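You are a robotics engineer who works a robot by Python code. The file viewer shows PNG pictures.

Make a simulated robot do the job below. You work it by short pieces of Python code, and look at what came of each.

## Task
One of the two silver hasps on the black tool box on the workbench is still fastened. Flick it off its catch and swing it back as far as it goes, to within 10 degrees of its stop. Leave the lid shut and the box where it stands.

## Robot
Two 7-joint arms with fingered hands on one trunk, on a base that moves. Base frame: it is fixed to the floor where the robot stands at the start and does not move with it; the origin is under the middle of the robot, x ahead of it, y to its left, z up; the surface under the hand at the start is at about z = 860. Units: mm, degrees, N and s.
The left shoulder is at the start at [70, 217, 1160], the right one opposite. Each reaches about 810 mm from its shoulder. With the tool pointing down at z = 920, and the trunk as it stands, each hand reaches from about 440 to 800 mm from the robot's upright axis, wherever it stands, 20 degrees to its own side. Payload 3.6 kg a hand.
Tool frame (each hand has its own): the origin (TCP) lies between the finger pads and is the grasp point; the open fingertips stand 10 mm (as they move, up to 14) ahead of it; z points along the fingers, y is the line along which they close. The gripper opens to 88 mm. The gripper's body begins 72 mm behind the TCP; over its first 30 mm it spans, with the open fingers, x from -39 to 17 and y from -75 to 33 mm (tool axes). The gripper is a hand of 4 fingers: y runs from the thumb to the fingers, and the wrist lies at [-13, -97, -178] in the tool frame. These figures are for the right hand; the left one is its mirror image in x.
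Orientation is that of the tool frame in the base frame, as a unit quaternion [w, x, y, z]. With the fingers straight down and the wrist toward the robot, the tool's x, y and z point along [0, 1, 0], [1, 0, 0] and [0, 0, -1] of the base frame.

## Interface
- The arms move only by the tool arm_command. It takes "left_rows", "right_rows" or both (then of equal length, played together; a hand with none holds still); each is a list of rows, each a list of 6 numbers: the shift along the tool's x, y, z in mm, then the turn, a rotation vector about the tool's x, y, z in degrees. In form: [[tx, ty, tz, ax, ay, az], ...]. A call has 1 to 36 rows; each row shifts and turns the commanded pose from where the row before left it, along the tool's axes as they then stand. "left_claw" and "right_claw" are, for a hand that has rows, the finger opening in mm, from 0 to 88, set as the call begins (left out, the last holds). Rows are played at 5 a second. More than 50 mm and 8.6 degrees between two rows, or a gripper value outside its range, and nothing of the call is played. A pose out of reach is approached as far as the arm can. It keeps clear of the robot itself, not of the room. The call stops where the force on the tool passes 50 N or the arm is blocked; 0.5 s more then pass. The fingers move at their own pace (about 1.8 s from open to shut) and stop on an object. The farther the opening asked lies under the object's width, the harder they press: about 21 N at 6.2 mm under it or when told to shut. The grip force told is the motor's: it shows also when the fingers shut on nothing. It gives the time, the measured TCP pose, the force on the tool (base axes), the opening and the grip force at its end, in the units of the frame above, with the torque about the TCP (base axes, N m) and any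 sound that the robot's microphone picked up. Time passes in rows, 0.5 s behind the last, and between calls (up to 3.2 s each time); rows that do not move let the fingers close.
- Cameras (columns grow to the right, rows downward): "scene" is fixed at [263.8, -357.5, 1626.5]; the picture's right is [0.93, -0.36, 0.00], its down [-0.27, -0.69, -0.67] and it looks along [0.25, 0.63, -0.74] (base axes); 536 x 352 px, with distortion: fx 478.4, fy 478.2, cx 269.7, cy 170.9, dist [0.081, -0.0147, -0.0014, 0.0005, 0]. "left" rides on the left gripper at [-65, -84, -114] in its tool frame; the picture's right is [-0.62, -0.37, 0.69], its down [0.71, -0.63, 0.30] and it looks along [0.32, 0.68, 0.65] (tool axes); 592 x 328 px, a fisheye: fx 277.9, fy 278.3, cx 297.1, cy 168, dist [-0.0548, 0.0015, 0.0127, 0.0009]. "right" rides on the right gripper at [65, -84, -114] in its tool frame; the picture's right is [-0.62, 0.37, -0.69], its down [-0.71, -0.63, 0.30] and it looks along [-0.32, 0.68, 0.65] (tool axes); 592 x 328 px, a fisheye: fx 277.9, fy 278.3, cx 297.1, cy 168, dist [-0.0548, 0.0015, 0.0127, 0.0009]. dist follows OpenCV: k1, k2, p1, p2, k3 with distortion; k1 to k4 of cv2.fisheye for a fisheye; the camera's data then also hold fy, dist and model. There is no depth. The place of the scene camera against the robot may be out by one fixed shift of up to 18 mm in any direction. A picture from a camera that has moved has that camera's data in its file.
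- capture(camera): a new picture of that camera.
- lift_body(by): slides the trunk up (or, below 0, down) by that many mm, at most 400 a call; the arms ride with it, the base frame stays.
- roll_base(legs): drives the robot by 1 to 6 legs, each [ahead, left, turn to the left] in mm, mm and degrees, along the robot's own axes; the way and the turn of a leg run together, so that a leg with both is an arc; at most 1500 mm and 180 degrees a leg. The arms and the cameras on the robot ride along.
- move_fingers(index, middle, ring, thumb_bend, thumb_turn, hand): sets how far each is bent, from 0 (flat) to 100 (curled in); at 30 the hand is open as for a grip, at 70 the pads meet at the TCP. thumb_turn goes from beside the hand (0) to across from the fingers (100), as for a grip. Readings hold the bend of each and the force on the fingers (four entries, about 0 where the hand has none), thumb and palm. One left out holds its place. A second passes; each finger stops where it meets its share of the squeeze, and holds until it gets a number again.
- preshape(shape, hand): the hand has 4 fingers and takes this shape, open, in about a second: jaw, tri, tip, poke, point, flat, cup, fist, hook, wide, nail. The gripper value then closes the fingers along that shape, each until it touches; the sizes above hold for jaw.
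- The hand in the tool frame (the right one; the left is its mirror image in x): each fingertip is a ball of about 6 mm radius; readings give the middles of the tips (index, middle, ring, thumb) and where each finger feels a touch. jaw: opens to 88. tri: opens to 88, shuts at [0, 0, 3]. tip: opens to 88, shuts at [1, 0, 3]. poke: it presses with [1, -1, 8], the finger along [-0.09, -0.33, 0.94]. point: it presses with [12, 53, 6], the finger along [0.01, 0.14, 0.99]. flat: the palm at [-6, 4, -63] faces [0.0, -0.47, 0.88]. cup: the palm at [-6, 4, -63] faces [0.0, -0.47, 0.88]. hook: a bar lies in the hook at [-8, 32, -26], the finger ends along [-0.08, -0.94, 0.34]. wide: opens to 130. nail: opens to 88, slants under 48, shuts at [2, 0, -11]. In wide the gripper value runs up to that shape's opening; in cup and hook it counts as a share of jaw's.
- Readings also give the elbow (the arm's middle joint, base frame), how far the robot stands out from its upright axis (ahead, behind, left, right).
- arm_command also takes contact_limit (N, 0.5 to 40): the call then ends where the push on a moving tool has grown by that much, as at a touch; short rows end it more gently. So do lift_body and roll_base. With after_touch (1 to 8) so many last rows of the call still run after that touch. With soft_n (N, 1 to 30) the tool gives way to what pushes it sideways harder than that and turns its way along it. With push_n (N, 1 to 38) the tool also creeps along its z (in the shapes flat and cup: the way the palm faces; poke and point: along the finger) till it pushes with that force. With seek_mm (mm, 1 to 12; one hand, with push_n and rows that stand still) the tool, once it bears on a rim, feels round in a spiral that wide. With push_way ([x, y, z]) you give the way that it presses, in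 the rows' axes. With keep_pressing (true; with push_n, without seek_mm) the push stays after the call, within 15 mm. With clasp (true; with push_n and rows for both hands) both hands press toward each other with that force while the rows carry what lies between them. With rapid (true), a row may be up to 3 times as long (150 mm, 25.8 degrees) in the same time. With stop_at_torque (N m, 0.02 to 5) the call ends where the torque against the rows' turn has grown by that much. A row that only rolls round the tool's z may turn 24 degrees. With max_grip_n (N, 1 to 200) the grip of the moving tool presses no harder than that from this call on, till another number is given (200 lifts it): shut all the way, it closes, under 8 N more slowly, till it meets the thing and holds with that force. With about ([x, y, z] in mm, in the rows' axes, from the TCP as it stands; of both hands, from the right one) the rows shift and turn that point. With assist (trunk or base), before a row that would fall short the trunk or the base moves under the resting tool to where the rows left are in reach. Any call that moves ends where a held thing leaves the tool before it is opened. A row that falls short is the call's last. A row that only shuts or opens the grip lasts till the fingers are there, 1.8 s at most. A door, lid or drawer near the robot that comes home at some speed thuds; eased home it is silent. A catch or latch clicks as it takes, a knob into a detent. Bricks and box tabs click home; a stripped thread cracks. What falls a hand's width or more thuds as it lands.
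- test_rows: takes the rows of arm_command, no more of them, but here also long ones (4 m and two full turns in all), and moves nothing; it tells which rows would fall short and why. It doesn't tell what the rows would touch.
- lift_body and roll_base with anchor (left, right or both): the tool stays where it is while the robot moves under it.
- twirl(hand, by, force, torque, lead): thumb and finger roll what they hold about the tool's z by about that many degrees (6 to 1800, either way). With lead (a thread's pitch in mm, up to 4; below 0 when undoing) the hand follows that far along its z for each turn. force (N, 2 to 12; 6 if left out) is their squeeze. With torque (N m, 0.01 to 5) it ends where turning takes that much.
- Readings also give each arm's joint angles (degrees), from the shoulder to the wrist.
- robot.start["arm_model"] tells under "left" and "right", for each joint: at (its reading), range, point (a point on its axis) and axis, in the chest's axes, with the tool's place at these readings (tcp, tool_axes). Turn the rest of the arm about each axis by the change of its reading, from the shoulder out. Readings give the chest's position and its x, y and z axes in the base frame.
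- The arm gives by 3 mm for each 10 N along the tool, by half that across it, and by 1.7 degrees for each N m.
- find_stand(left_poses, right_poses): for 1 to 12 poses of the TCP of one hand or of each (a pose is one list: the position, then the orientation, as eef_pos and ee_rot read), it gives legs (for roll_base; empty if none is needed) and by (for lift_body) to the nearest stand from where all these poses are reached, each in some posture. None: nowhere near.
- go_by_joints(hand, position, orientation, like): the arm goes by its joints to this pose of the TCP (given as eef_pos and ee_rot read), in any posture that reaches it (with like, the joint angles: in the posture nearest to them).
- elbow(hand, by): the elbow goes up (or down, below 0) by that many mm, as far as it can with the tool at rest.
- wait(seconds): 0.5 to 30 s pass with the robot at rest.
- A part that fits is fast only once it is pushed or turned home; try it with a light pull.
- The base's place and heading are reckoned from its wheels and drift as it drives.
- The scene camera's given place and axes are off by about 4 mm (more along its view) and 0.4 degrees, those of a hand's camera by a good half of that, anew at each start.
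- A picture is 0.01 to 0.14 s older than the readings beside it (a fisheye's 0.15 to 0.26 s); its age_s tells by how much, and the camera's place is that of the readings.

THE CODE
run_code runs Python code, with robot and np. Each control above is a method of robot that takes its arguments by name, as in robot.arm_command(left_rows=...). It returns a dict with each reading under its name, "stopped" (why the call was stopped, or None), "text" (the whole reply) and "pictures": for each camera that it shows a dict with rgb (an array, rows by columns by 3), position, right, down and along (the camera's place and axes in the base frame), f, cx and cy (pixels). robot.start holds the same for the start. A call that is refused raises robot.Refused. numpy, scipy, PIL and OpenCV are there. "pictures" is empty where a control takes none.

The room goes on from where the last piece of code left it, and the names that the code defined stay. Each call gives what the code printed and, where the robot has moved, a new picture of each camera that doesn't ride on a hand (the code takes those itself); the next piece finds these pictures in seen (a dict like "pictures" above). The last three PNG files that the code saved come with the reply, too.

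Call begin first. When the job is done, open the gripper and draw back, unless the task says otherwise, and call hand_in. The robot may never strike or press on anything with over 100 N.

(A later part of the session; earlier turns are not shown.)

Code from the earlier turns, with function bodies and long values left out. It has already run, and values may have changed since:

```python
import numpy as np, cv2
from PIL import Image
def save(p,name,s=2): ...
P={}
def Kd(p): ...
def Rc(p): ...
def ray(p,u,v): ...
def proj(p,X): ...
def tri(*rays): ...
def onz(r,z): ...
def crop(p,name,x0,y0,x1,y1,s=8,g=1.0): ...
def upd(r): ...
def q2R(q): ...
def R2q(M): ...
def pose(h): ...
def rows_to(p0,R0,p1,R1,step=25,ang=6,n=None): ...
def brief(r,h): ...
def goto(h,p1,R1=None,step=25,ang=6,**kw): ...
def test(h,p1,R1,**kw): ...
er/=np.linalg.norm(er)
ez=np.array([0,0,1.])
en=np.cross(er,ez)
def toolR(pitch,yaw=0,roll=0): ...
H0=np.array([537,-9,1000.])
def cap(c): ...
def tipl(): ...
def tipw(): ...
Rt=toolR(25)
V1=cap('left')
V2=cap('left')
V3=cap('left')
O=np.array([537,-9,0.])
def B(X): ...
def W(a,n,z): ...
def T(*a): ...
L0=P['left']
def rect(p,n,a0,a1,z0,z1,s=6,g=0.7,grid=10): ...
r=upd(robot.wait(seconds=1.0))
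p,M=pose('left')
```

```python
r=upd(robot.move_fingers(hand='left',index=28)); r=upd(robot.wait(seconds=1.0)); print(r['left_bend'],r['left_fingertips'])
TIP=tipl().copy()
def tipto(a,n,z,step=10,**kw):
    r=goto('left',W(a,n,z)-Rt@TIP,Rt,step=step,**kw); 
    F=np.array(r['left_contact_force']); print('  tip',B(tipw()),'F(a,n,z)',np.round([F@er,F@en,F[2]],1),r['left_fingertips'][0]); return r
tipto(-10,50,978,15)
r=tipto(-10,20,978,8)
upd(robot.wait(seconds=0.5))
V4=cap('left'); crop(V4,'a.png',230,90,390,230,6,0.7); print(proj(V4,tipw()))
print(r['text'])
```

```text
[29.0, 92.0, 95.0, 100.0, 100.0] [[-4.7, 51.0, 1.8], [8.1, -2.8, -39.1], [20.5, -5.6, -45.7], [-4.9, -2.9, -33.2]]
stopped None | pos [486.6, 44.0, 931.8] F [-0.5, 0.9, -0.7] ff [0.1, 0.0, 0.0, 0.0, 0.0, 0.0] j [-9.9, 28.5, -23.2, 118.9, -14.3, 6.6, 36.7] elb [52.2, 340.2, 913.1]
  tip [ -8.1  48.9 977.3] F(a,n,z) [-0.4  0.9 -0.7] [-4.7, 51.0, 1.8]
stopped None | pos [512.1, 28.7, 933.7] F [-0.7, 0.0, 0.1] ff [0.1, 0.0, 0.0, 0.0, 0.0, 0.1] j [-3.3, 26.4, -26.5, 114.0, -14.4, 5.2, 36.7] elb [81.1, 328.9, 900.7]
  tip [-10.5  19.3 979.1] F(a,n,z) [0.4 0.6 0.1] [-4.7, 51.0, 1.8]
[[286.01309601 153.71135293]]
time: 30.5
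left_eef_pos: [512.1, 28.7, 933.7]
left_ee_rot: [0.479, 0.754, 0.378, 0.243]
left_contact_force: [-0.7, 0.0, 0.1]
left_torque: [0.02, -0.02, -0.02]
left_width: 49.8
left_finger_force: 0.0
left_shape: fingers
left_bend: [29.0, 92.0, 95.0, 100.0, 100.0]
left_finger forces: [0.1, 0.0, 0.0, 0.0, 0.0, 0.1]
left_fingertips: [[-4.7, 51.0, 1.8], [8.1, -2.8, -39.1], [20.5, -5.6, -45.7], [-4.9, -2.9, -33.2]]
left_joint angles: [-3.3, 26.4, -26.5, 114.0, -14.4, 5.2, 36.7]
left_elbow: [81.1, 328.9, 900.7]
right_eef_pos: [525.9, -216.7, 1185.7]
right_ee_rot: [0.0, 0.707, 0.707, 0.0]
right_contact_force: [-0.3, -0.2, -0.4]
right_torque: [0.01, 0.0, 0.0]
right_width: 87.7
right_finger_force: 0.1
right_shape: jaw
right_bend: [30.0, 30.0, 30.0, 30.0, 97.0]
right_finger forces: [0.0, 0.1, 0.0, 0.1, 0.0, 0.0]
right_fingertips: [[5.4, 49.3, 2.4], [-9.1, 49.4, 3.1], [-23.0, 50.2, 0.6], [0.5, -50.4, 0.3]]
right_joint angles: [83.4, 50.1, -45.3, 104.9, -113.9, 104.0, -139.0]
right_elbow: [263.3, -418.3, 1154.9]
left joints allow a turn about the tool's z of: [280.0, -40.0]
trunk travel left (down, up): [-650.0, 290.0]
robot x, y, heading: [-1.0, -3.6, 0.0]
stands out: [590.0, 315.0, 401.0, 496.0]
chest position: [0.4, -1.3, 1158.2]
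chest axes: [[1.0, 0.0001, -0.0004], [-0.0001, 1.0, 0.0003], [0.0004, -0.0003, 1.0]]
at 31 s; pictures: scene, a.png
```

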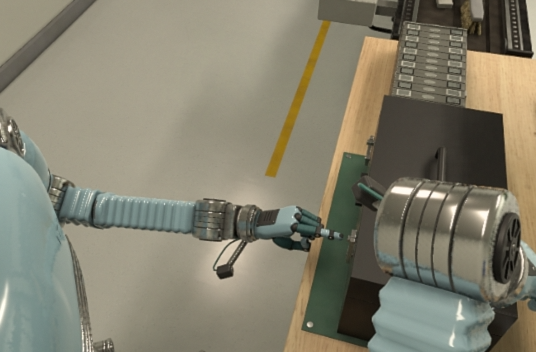

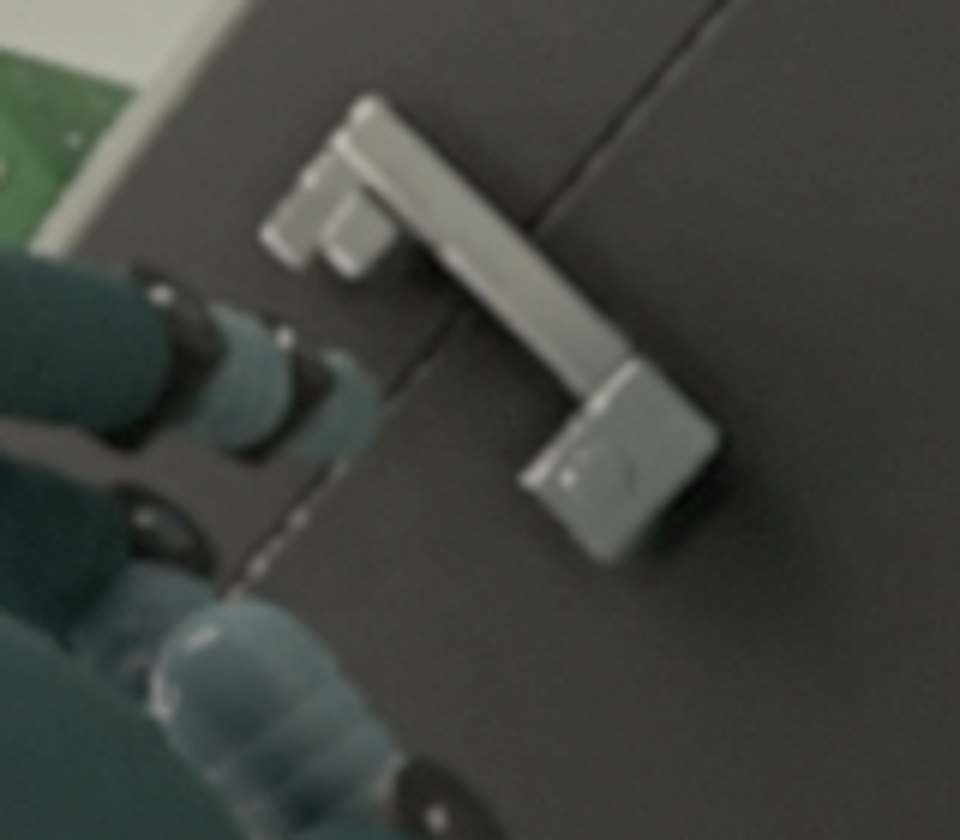

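```python
r=tipto(-10,4,979,4,contact_limit=2.5)
r=tipto(-10,-6,979,1,contact_limit=2.0)
print(r['text'][:600])
V5=cap('left'); crop(V5,'a.png',230,90,390,230,6,0.7)
```

```text
stopped None | pos [524.6, 19.3, 932.2] F [0.7, -0.5, 0.9] ff [0.1, 0.0, 0.0, 0.1, 0.0, 0.0] j [-0.4, 24.5, -27.9, 111.1, -14.4, 4.9, 36.6] elb [94.0, 321.7, 900.1]
  tip [-10.8   3.8 977.8] F(a,n,z) [-0.  -0.9  0.9] [-4.7, 51.0, 1.8]
stopped stopped in row 7 (left hand): the force on the tool changed by as much as was asked; the commanded pose now lies on the row's line, as far along as the tool got | pos [528.3, 17.1, 933.3] F [0.1, 0.2, -0.3] ff [0.1, 0.1, 0.0, 0.0, 0.0, 0.0] j [0.5, 24.2, -28.3, 110.4, -14.3, 4.8, 36.6] elb [96.0, 316.6, 902.8]
  tip [-1.090e+01 -2.000e-01  9.782e+02] F(a,n,z) [-0.2  0.  -0.3] [-5.0, 50.3, 1.8]
time: 34.1
left_eef_pos: [528.3, 17.1, 933.3]
left_ee_rot: [0.482, 0.752, 0.38, 0.242]
left_contact_force: [0.1, 0.2, -0.3]
left_torque: [-0.02, -0.02, -0.04]
left_width: 48.5
left_finger_force: 0.8
left_shape: fingers
left_bend: [29.0, 92.0, 95.0, 100.0, 100.0]
left_finger forces: [0.1, 0.1, 0.0, 0.0, 0.0, 0.0]
left_fingertips: [[-5.0, 50.3, 1.8], [8.1, -2.8, -39.1], [20.5, -5.6, -45.7], [-4.9, -2.9, -33.2]]
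left_joint angles: [0.5, 24.2, -28.3, 110.4, -14.3, 4.8, 36.6]
left_elbow: [96.0, 316.6, 902.8]
right_eef_pos: [525.4, -216.4, 1186.0]
right_ee_rot: [0.0, 0.707, 0.707, 0.0]
right_contact
at 34 s; pictures: scene, a.png
```

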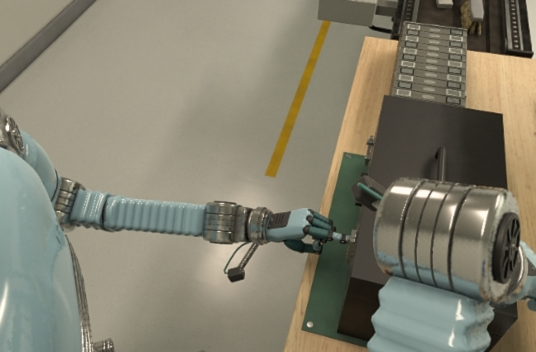

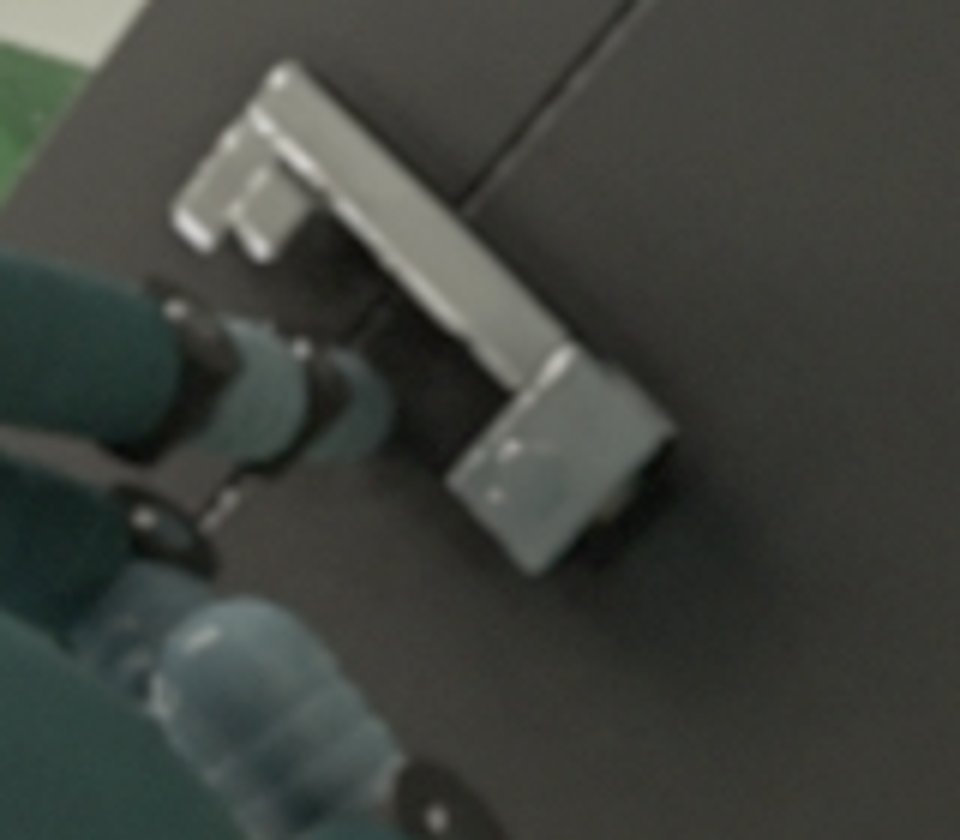

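```python
TIP=tipl().copy()
PA,PZ=1.5,955.
def arc(th,v,u=-1.):
    t=np.radians(th); return PA+u*np.cos(t)+v*np.sin(t), PZ-u*np.sin(t)+v*np.cos(t)
r=tipto(-5,1.0,980,2,contact_limit=6)
for a in (0,3,6):
    r=tipto(a,1.0,980,1,contact_limit=8)
    if r['stopped']: break
print(r['text'][:900])
V6=cap('left'); crop(V6,'a.png',230,90,390,230,6,0.7)
Image.fromarray(rect(V6,4,-40,70,920,1030)).save('b.png')
```

```text
stopped None | pos [523.2, 12.9, 935.3] F [0.4, 0.3, -0.2] ff [0.1, 0.1, 0.0, 0.1, 0.0, 0.0] j [0.0, 23.9, -28.6, 111.4, -14.8, 4.0, 36.0] elb [94.5, 312.1, 899.6]
  tip [-2.600e+00  5.000e-01  9.805e+02] F(a,n,z) [-0.5 -0.1 -0.2] [-6.5, 51.0, 2.3]
stopped None | pos [519.9, 9.3, 934.1] F [0.3, -0.1, -0.1] ff [0.0, 0.0, 0.0, 0.0, 0.0, 0.0] j [-0.2, 23.6, -29.0, 112.0, -14.7, 3.0, 36.0] elb [94.0, 314.4, 899.5]
  tip [1.800e+00 8.000e-01 9.793e+02] F(a,n,z) [-0.1 -0.3 -0.1] [-6.5, 51.0, 2.3]
stopped None | pos [520.7, 7.2, 933.8] F [0.9, 1.0, -0.4] ff [0.9, 0.1, 0.0, 0.0, 0.0, 0.1] j [-0.6, 22.8, -28.8, 111.8, -15.1, 3.6, 35.5] elb [90.8, 312.5, 895.4]
  tip [1.700e+00 3.000e-01 9.837e+02] F(a,n,z) [-1.3 -0.1 -0.4] [-5.2, 54.7, -0.6]
stopped None | pos [517.3, 3.6, 936.4] F [0.8, 0.8, 0.9] ff [0.8, 0.0, 0.0, 0.1, 0.0, 0.1] j [-0.8, 22.5, -29.2, 112.5, -15.5, 2.8, 35.0] elb [89.7, 309.2, 896.6]
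  tip [ 10.6   1.6 976.9] F(a,n,z) [-1.1 -0.2  0.9] [-8.9, 45.9, 2.7]
time: 39.5
left_eef_pos: [517.3, 3.6, 936.4]
left_ee_rot: [0.48, 0.753, 0.379, 0.244]
left_contact_force: [0.8, 0.8, 0.9]
left_torque: [-0.07, 0.0, -0.01]
left_width: 47.0
left_finger_force: 1.2
left_shape: fingers
left_bend: [32.0, 92.0, 95.0, 100.0, 100.0]
left_finger forces: [0.8, 0.0, 0.0, 0.1, 0.0, 0.1]
left_fingertips: [[-8.9, 45.9, 2.7], [8.1, -2.8, -39.1], [20.5, -5.6, -45.7], [-4.9, -2.9, -33.2]]
left_touch: [[-12.2, 45.4, 3.3], -, -, -]
left_joint angles: [-0.8, 22.5, -29.2, 112.5, -15.5, 2.8, 35.0]
left_elbow: [89.7, 309.2, 896.6]
right_eef_pos: [525.7, -216.4, 1185.8]
right_ee_rot: [0.0, 0.707, 0.707, 0.0]
right_contact_force: [-0.1, -0.2, 0.5]
right_torque: [-0.04, 0.02, 0.0]
right_width: 87.7
right_finger_force: 0.2
right_shape: jaw
right_bend: [30.0, 30.0, 30.0, 30.0, 97.0]
right_finger forces: [0.1, 0.0, 0.1, 0.0, 0.0, 0.1]
right_fingertips: [[5.4, 49.3, 2.4], [-9.1, 49.4
at 40 s; pictures: scene, a.png, b.png
```

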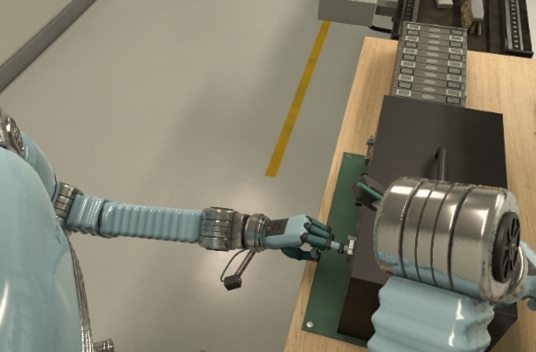

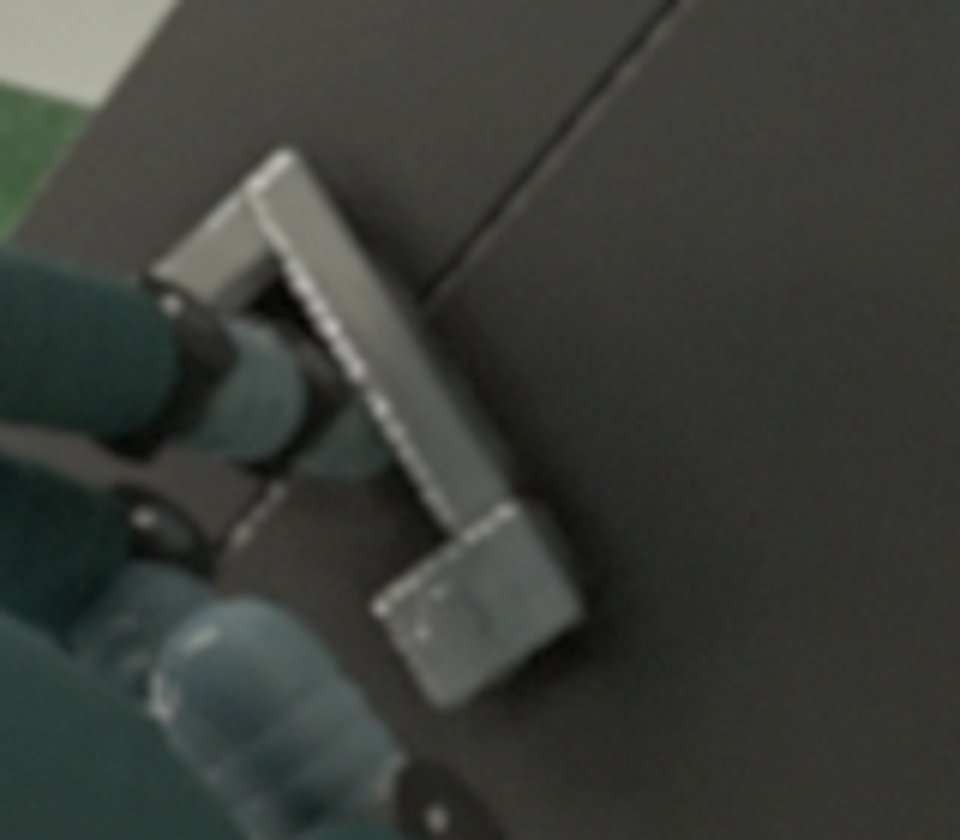

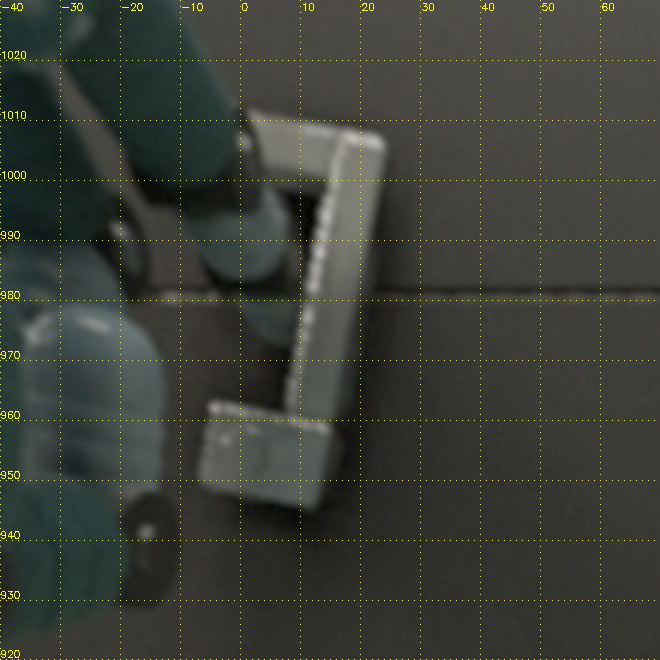

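```python
for th,v in ((20,27),(30,30),(40,32),(50,33),(60,33)):
    a,z=arc(th,v)
    r=tipto(a,1.5,z,2,contact_limit=6)
    if r['stopped']: break
upd(robot.wait(seconds=0.5))
V7=cap('left'); crop(V7,'a.png',210,90,370,230,6,0.7)
Image.fromarray(rect(V7,4,-40,70,920,1030)).save('b.png')
```

```text
stopped None | pos [515.2, 0.7, 935.4] F [0.2, 0.2, -1.5] ff [0.0, 0.0, 0.0, 0.0, 0.0, 0.0] j [-0.8, 22.8, -29.6, 112.5, -15.4, 3.1, 35.0] elb [90.1, 309.2, 897.8]
  tip [1.060e+01 2.000e-01 9.824e+02] F(a,n,z) [-0.3 -0.  -1.5] [-5.0, 52.4, 1.0]
stopped None | pos [509.0, -1.6, 936.0] F [0.1, -0.3, 1.0] ff [0.6, 0.0, 0.0, 0.1, 0.1, 0.0] j [-1.9, 22.3, -29.7, 113.9, -15.8, 1.6, 34.5] elb [88.1, 309.3, 895.3]
  tip [ 15.5   4.3 982. ] F(a,n,z) [ 0.2 -0.3  1. ] [-4.7, 51.3, 0.7]
stopped None | pos [508.7, -7.0, 937.2] F [0.2, -0.2, 0.2] ff [0.0, 0.0, 0.0, 0.1, 0.1, 0.0] j [-2.3, 20.6, -29.7, 113.5, -16.3, 2.3, 33.7] elb [83.6, 296.6, 892.5]
  tip [2.04e+01 7.00e-01 9.84e+02] F(a,n,z) [ 0.  -0.3  0.2] [-5.3, 52.2, 1.4]
stopped None | pos [505.0, -12.8, 933.0] F [-0.1, -0.1, 0.1] ff [0.5, 0.0, 0.1, 0.0, 0.1, 0.1] j [-3.1, 19.6, -30.0, 113.2, -17.2, 2.6, 32.7] elb [79.0, 294.4, 889.0]
  tip [2.870e+01 2.000e-01 9.775e+02] F(a,n,z) [0.1 0.  0.1] [-6.5, 50.2, 2.4]
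stopped None | pos [502.6, -11.9, 926.9] F [0.2, 0.4, 0.9] ff [0.4, 0.0, 0.1, 0.1, 0.1, 0.0] j [-3.8, 19.6, -30.0, 112.9, -17.2, 2.9, 32.5] elb [76.3, 294.1, 890.9]
  tip [ 27.9   2.4 972. ] F(a,n,z) [-0.4  0.1  0.9] [-5.0, 50.8, 1.9]
at 46 s; pictures: scene, a.png, b.png
```

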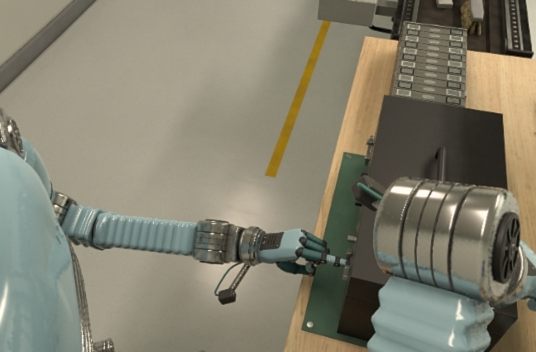

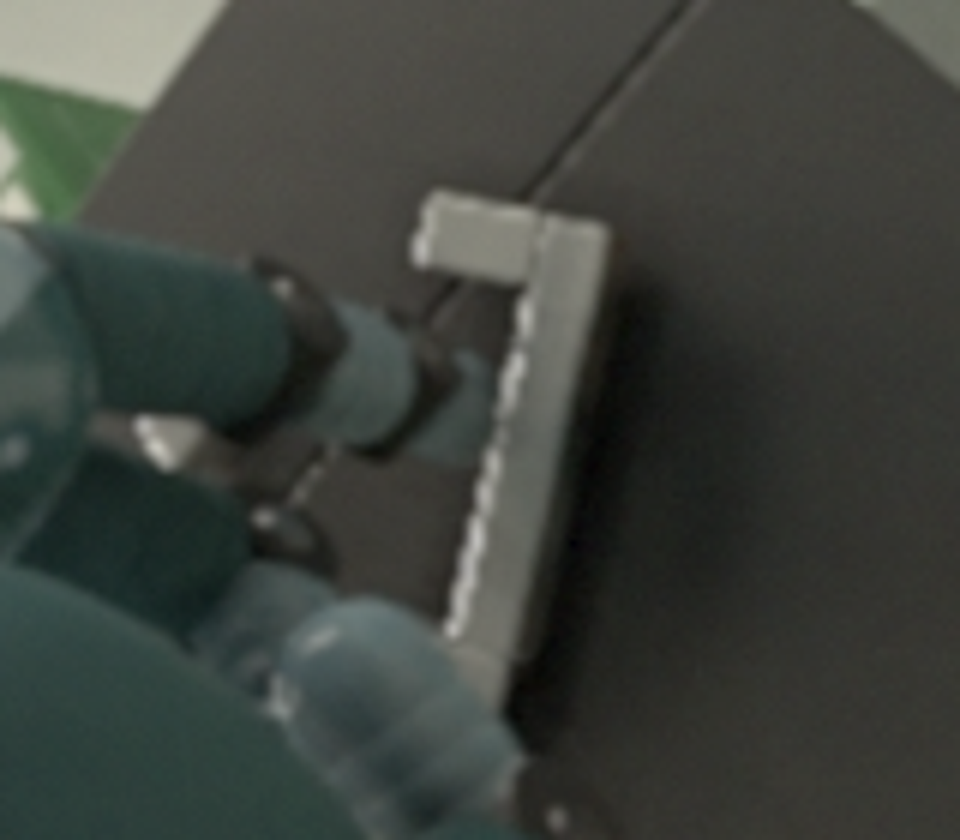

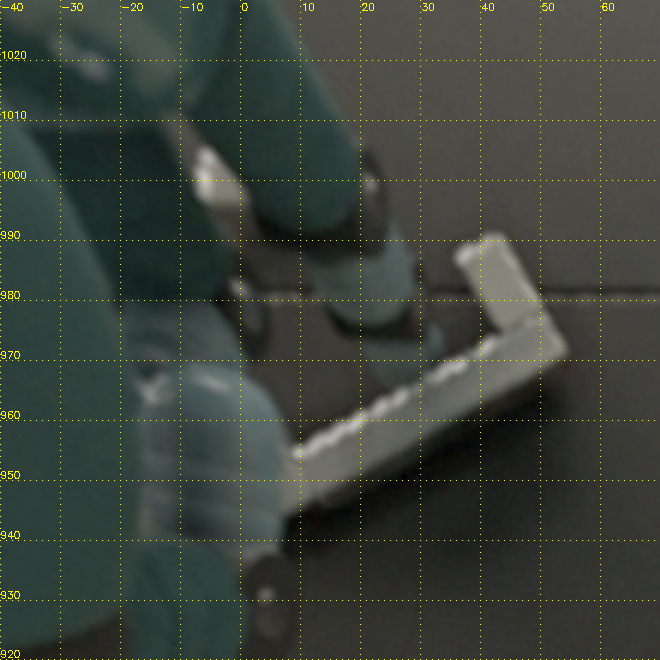

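```python
for th,v in ((70,34),(80,34),(87,34),(93,34),(98,34)):
    a,z=arc(th,v)
    r=tipto(a,1.5,z,2,contact_limit=4)
    if r['stopped'] or r['left_finger forces'][0]>2.0: break
r=upd(robot.wait(seconds=0.5)); brief(r,'left')
V8=cap('left'); crop(V8,'a.png',210,90,370,230,6,0.7)
Image.fromarray(rect(V8,4,-40,70,920,1030)).save('b.png')
```

```text
stopped None | pos [499.1, -16.8, 923.3] F [-1.0, -0.8, -0.3] ff [0.1, 0.0, 0.1, 0.1, 0.0, 0.1] j [-4.2, 18.5, -30.2, 112.0, -17.5, 4.4, 32.0] elb [75.1, 290.6, 889.8]
  tip [ 33.4   2.3 970.3] F(a,n,z) [ 1.2  0.3 -0.3] [-4.6, 52.5, 1.7]
stopped None | pos [500.2, -19.8, 917.4] F [-2.2, 2.0, 0.5] ff [2.8, 0.0, 0.1, 0.0, 0.0, 0.0] j [-4.3, 17.9, -30.2, 110.8, -17.8, 5.2, 31.5] elb [73.5, 288.3, 888.5]
  tip [ 3.640e+01 -1.000e-01  9.643e+02] F(a,n,z) [-0.3  3.   0.5] [-5.7, 52.3, 1.3]
stopped None | pos [500.5, -20.2, 915.8] F [-3.1, 2.1, -0.9] ff [3.5, 0.0, 0.0, 0.0, 0.0, 0.0] j [-4.2, 17.9, -30.3, 110.8, -17.8, 5.1, 31.5] elb [73.9, 285.9, 888.2]
at 49 s; pictures: scene, a.png, b.png
```

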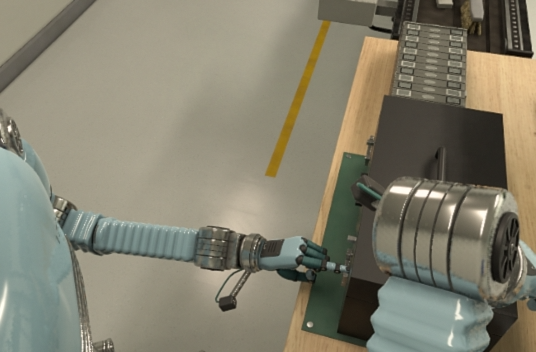

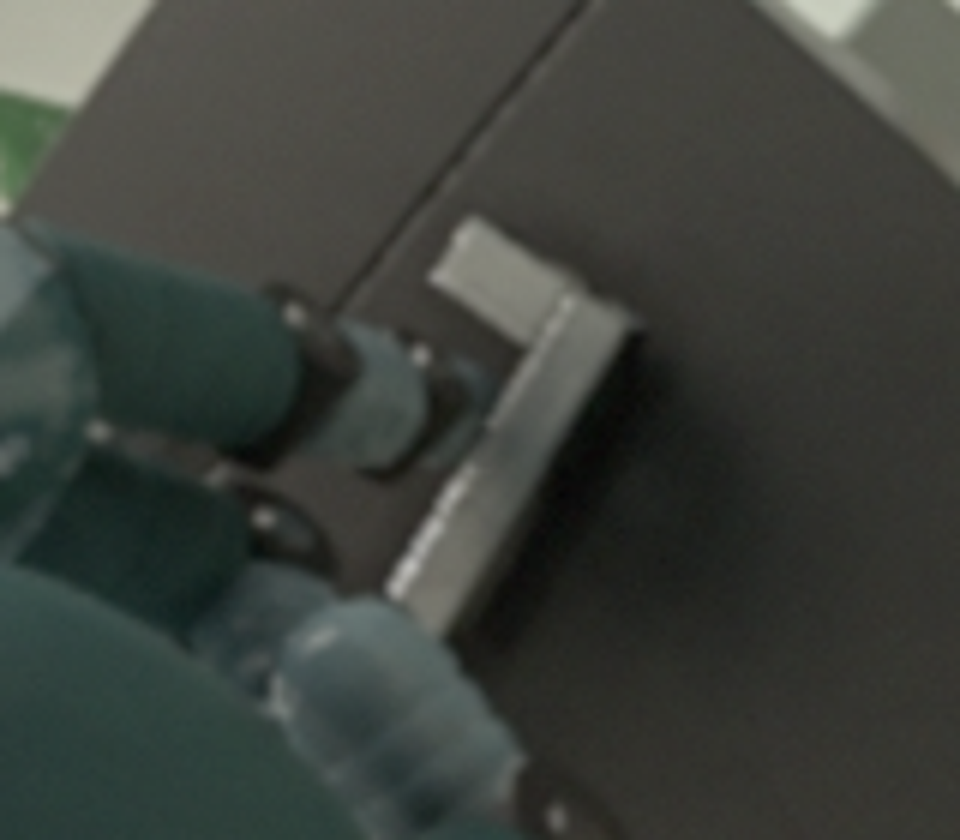

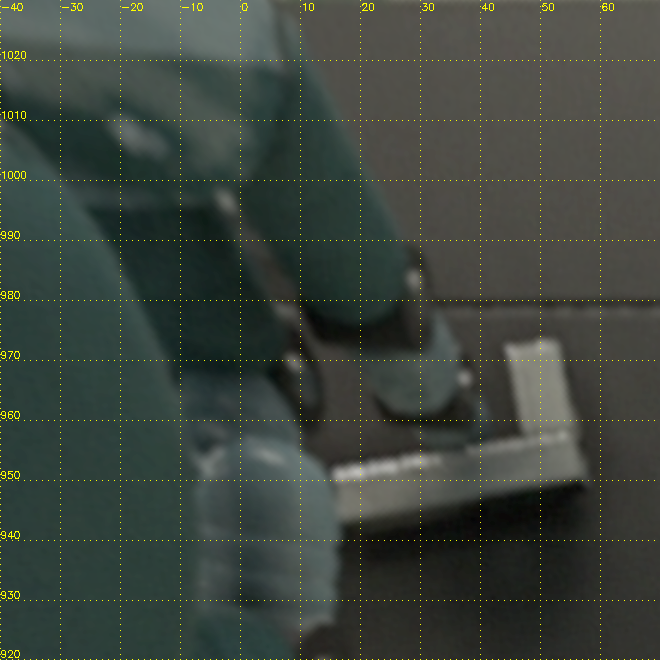

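```python
def Fb(r):
    F=np.array(r['left_contact_force']); return np.array([F@er,F@en,F[2]])
for th,v in ((82,34),(88,34),(94,34),(100,34),(106,34)):
    a,z=arc(th,v)
    r=tipto(a,2.8,z,2,contact_limit=4)
    r=upd(robot.wait(seconds=0.6)); print('   mean',Fb(r).round(1),r['left_finger forces'][0],B(tipw()),r.get('left_touch'))
    if Fb(r)[2]>2.0 or r['left_finger forces'][0]>3.0: break
V9=cap('left'); crop(V9,'a.png',210,90,370,230,6,0.7)
Image.fromarray(rect(V9,4,-40,70,920,1030)).save('b.png')
```

```text
stopped None | pos [500.0, -18.1, 915.9] F [-0.8, 0.7, -0.1] ff [0.0, 0.0, 0.0, 0.1, 0.0, 0.0] j [-5.0, 17.6, -29.8, 111.2, -18.0, 5.0, 31.1] elb [69.8, 286.0, 889.3]
  tip [ 35.3   1.4 962.2] F(a,n,z) [-0.1  1.1 -0.1] [-6.0, 51.6, 1.1]
   mean [-0.2  1.1  0.2] 0.0 [ 34.8   1.5 962.3] None
stopped None | pos [497.9, -17.4, 912.6] F [0.3, -0.2, 0.3] ff [0.5, 0.0, 0.0, 0.0, 0.0, 0.1] j [-5.5, 17.5, -29.7, 111.1, -18.1, 5.5, 30.9] elb [66.6, 287.8, 890.6]
  tip [ 35.3   3.5 959.3] F(a,n,z) [-0.  -0.4  0.3] [-5.3, 52.0, 0.9]
   mean [-0.2  0.5  1.1] 0.2 [ 35.4   4.1 954. ] None
stopped None | pos [499.8, -17.2, 910.0] F [0.5, 0.8, 0.5] ff [0.0, 0.1, 0.1, 0.0, 0.0, 0.0] j [-5.5, 17.2, -29.6, 110.4, -18.2, 6.1, 30.7] elb [69.3, 288.3, 887.6]
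  tip [ 34.4   2.7 956.8] F(a,n,z) [-0.9  0.1  0.5] [-5.6, 51.8, 0.4]
   mean [ 0.6  0.5 -0.4] 0.0 [ 34.3   2.7 956.9] None
stopped None | pos [496.8, -19.4, 905.9] F [0.8, -0.7, 3.5] ff [3.6, 0.1, 0.0, 0.1, 0.1, 0.1] j [-6.0, 16.7, -29.4, 109.8, -18.4, 7.0, 30.3] elb [67.3, 283.8, 887.5]
  tip [ 37.3   3.2 953.5] F(a,n,z) [ 0.1 -1.1  3.5] [-5.0, 52.8, 0.6]
   mean [ 0.2 -0.7  4. ] 4.4 [ 35.7   3.5 954.2] [[-5.1, 47.8, 3.4], None, None, None]
at 55 s; pictures: scene, a.png, b.png
```

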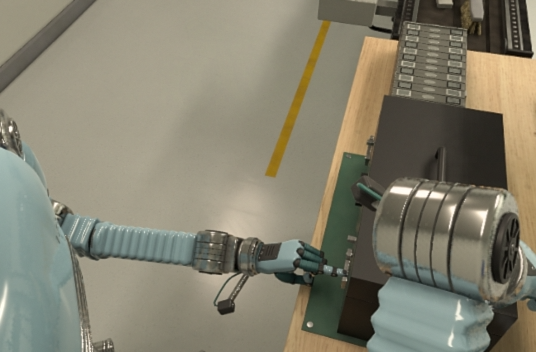

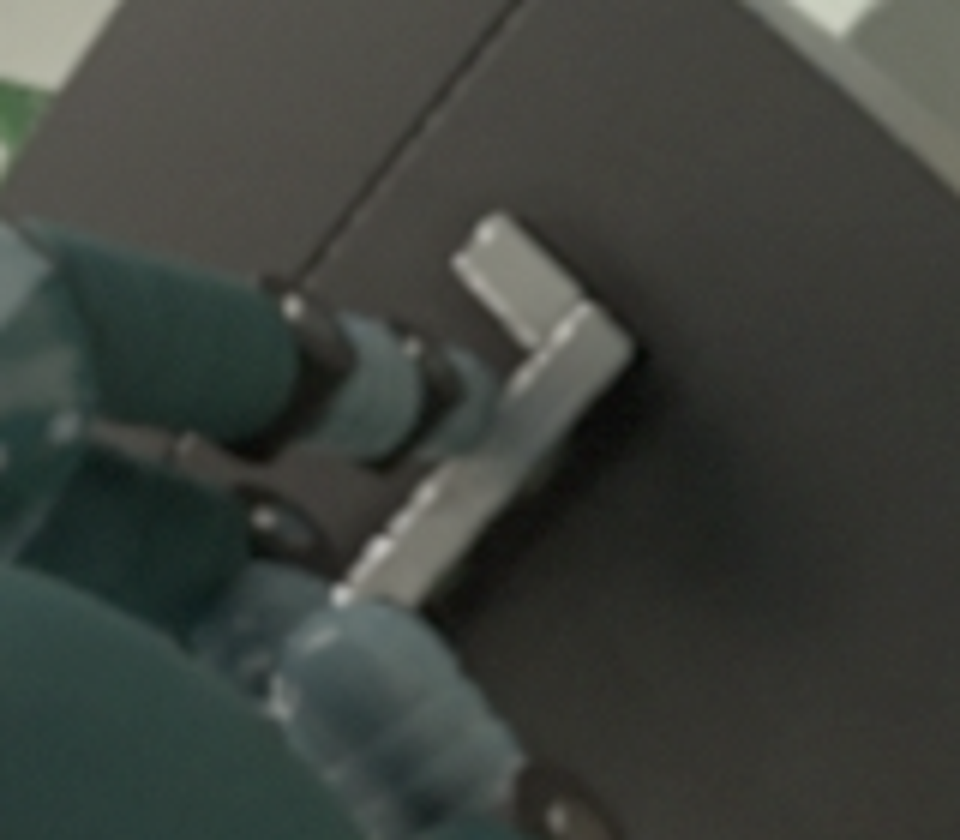

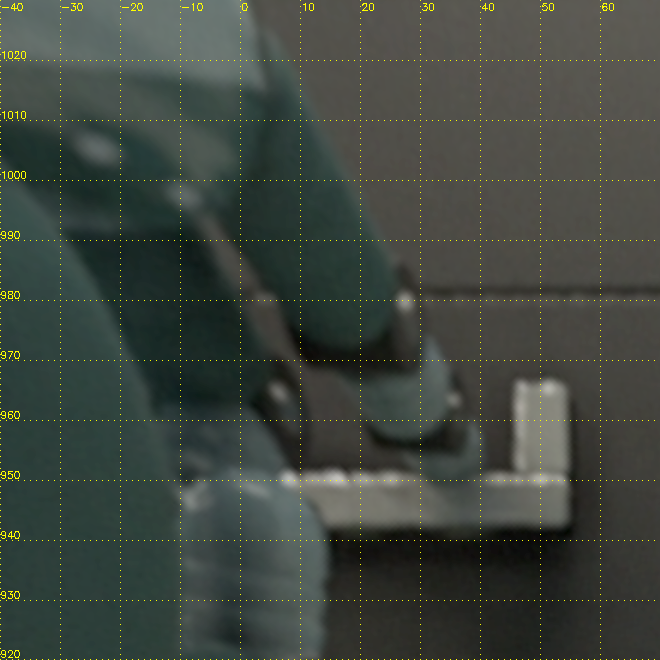

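```python
r=tipto(34,5,960,3)
r=tipto(32,30,964,6)
r=tipto(10,60,990,10)
r=tipto(-100,58,1015,15)
upd(robot.wait(seconds=1.5))
V10=cap('left'); save(V10,'left.png')
Image.fromarray(np.vstack([rect(V3,4,-320,110,920,1050,s=3,grid=20),rect(V10,4,-320,110,920,1050,s=3,grid=20)])).save('b.png')
```

```text
stopped None | pos [495.4, -15.7, 910.7] F [-0.6, 0.3, 1.4] ff [1.4, 0.0, 0.1, 0.0, 0.0, 0.1] j [-5.6, 18.4, -29.8, 111.1, -17.7, 5.9, 31.2] elb [68.0, 288.4, 889.8]
  tip [ 35.2   7.2 953.9] F(a,n,z) [0.1 0.7 1.4] [-4.9, 48.6, 1.7]
stopped None | pos [478.5, 0.3, 919.0] F [-0.1, -1.0, -0.5] ff [0.1, 0.1, 0.0, 0.0, 0.0, 0.0] j [-10.0, 21.2, -27.8, 116.6, -17.0, 5.5, 31.5] elb [52.7, 304.2, 895.0]
  tip [ 34.2  30.2 966.1] F(a,n,z) [ 0.9 -0.5 -0.5] [-7.0, 52.1, 0.2]
stopped None | pos [466.7, 36.2, 946.6] F [0.0, -0.6, -0.4] ff [0.0, 0.0, 0.1, 0.0, 0.0, 0.1] j [-13.1, 28.9, -23.3, 124.2, -14.0, 4.2, 34.4] elb [41.3, 342.8, 910.9]
  tip [ 12.9  61.3 993.7] F(a,n,z) [ 0.5 -0.4 -0.4] [-7.0, 52.1, 0.2]
stopped None | pos [535.6, 123.2, 967.6] F [-1.0, 0.4, 0.6] ff [0.0, 0.0, 0.0, 0.0, 0.0, 0.0] j [-2.2, 42.4, -18.0, 115.3, -4.5, 9.0, 45.1] elb [89.6, 396.6, 947.5]
  tip [ -98.8   57.6 1014.7] F(a,n,z) [0.3 1.  0.6] [-7.0, 52.1, 0.2]
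at 63 s; pictures: scene, left.png, b.png
```

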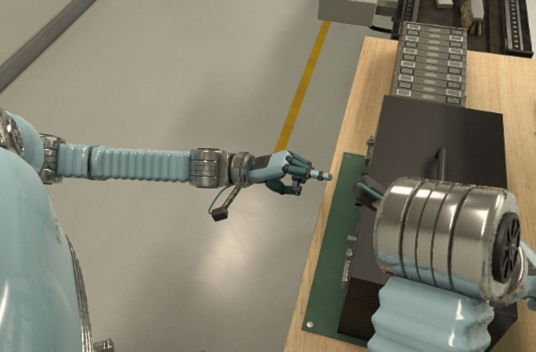

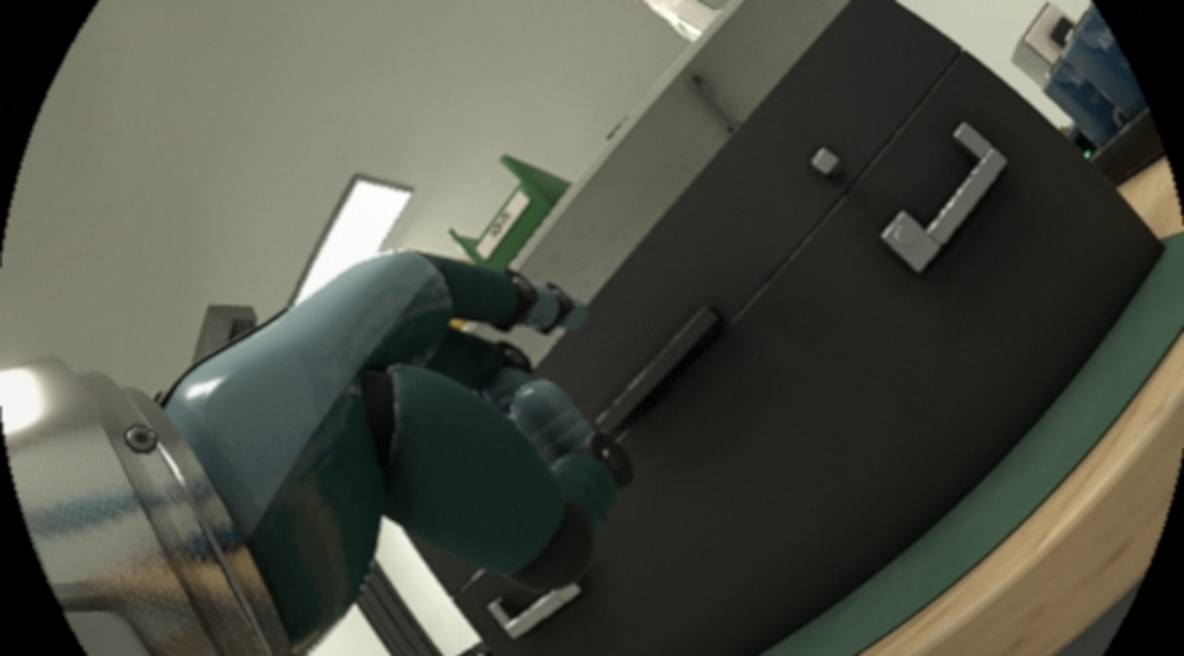

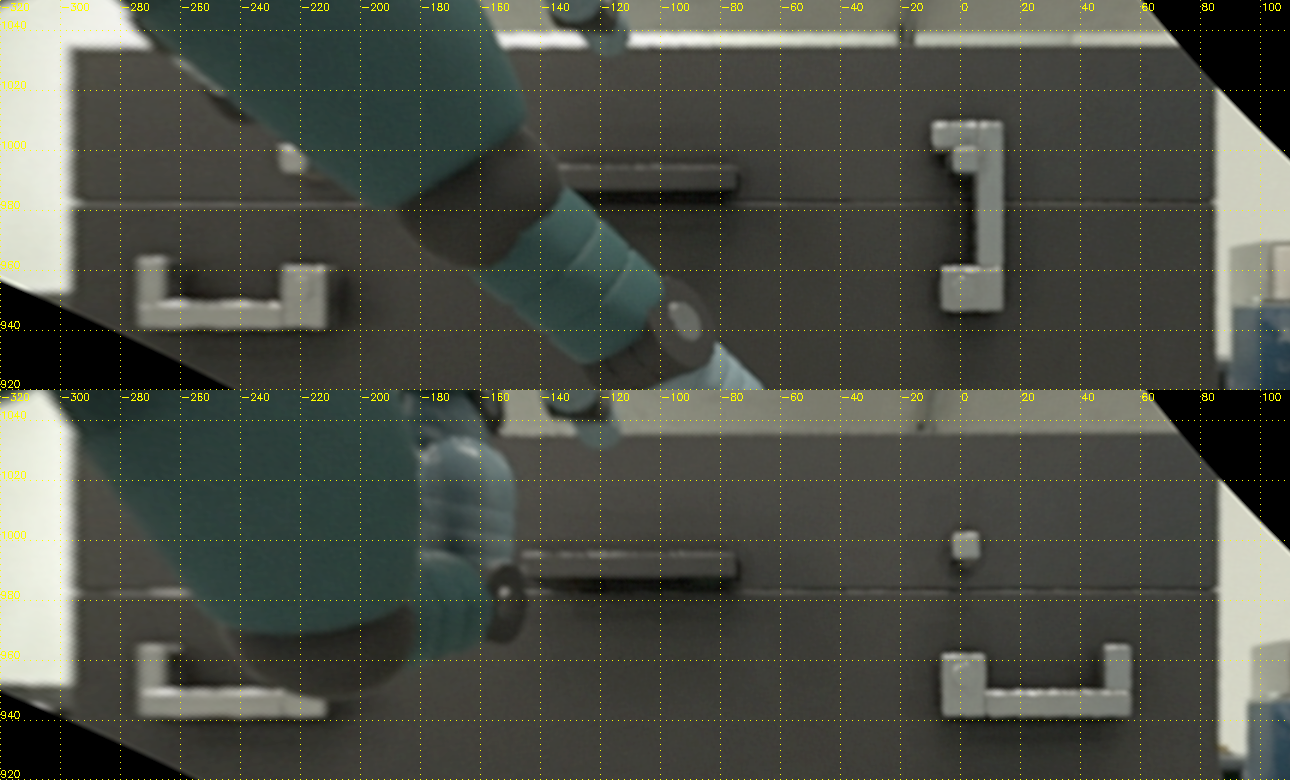

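```python
r=tipto(-120,130,1080,15)
r=upd(robot.preshape(shape='jaw',hand='left'))
r=upd(robot.arm_command(left_rows=[[0]*6]*3,left_claw=88)); print(r['left_width'],r['left_shape'])
upd(robot.wait(seconds=2))
V11=cap('left'); save(V11,'left.png')
Image.fromarray(rect(V11,4,-320,110,920,1050,s=3,grid=20)).save('b.png')
s=cap('scene'); Image.fromarray(np.hstack([P['scene']['rgb'],s['rgb']])).save('c.png')
```

```text
stopped None | pos [486.2, 184.0, 1037.5] F [-1.0, -0.2, -0.3] ff [0.0, 0.0, 0.0, 0.0, 0.1, 0.0] j [-23.0, 56.2, 7.2, 130.0, 3.2, 9.6, 52.2] elb [37.5, 451.0, 1006.3]
  tip [-117.6  133.6 1084.6] F(a,n,z) [ 0.8  0.7 -0.3] [-7.0, 52.1, 0.2]
82.6 jaw
at 68 s; pictures: scene, left.png, b.png, c.png
```

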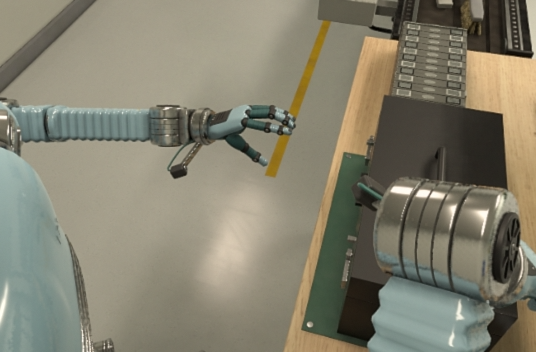

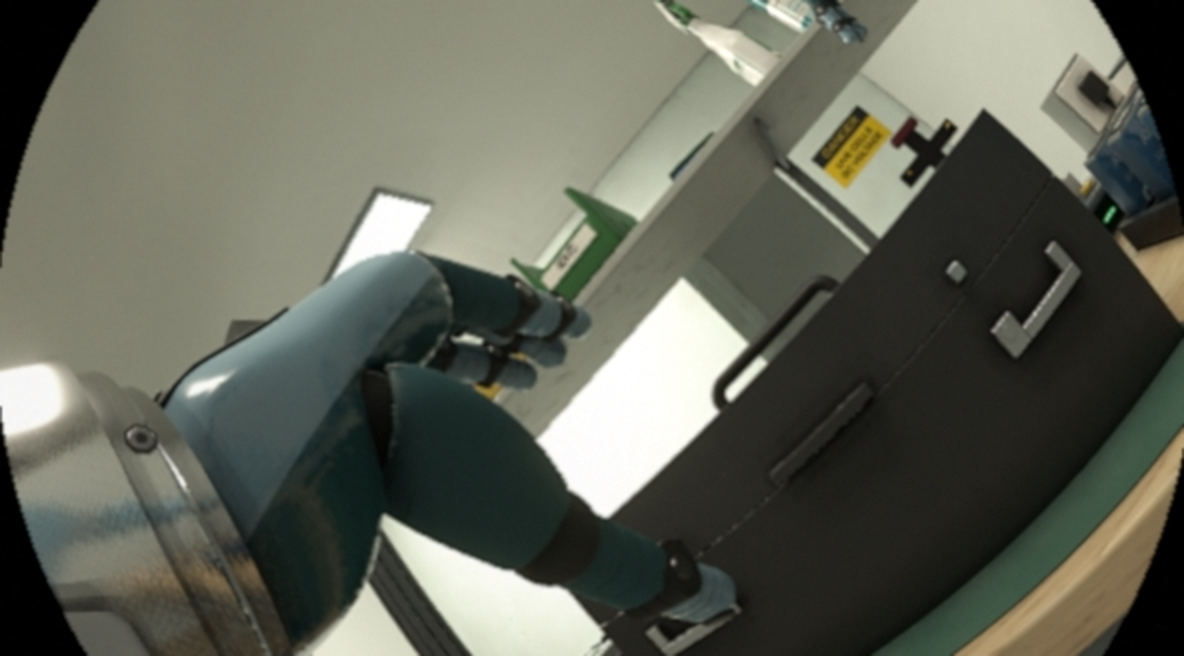

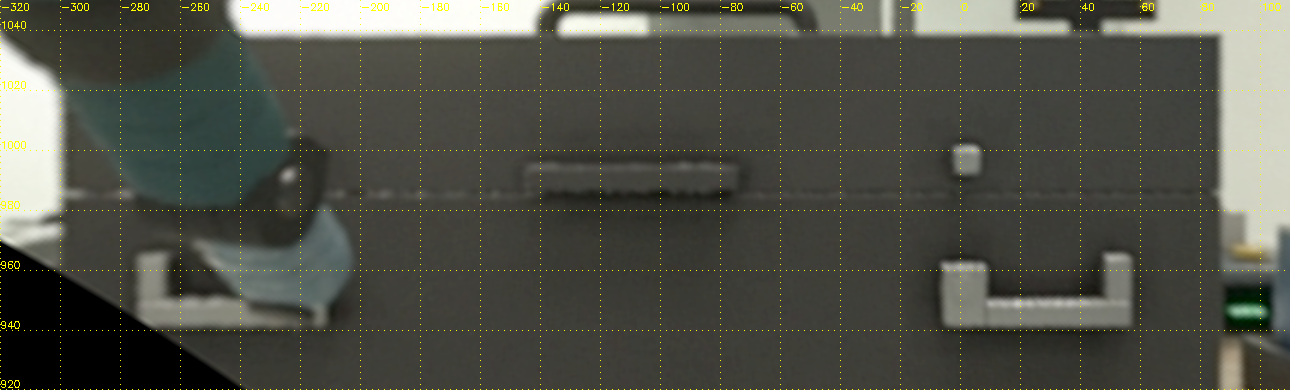

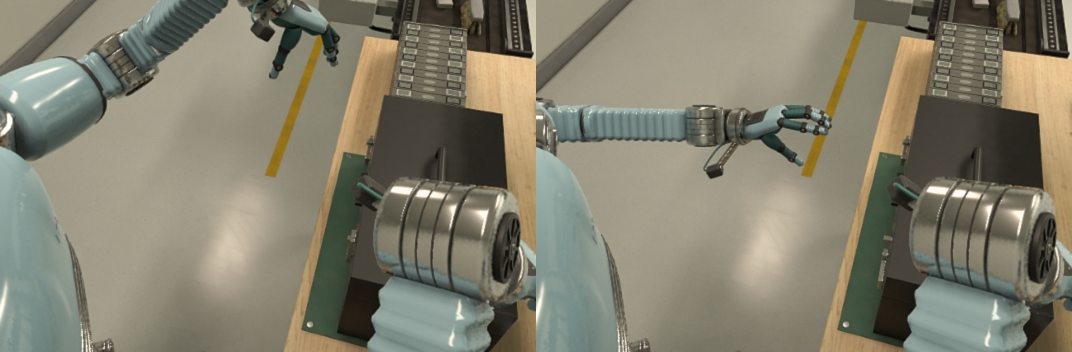

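Request:
hand_in()

```text
Handed in.
```

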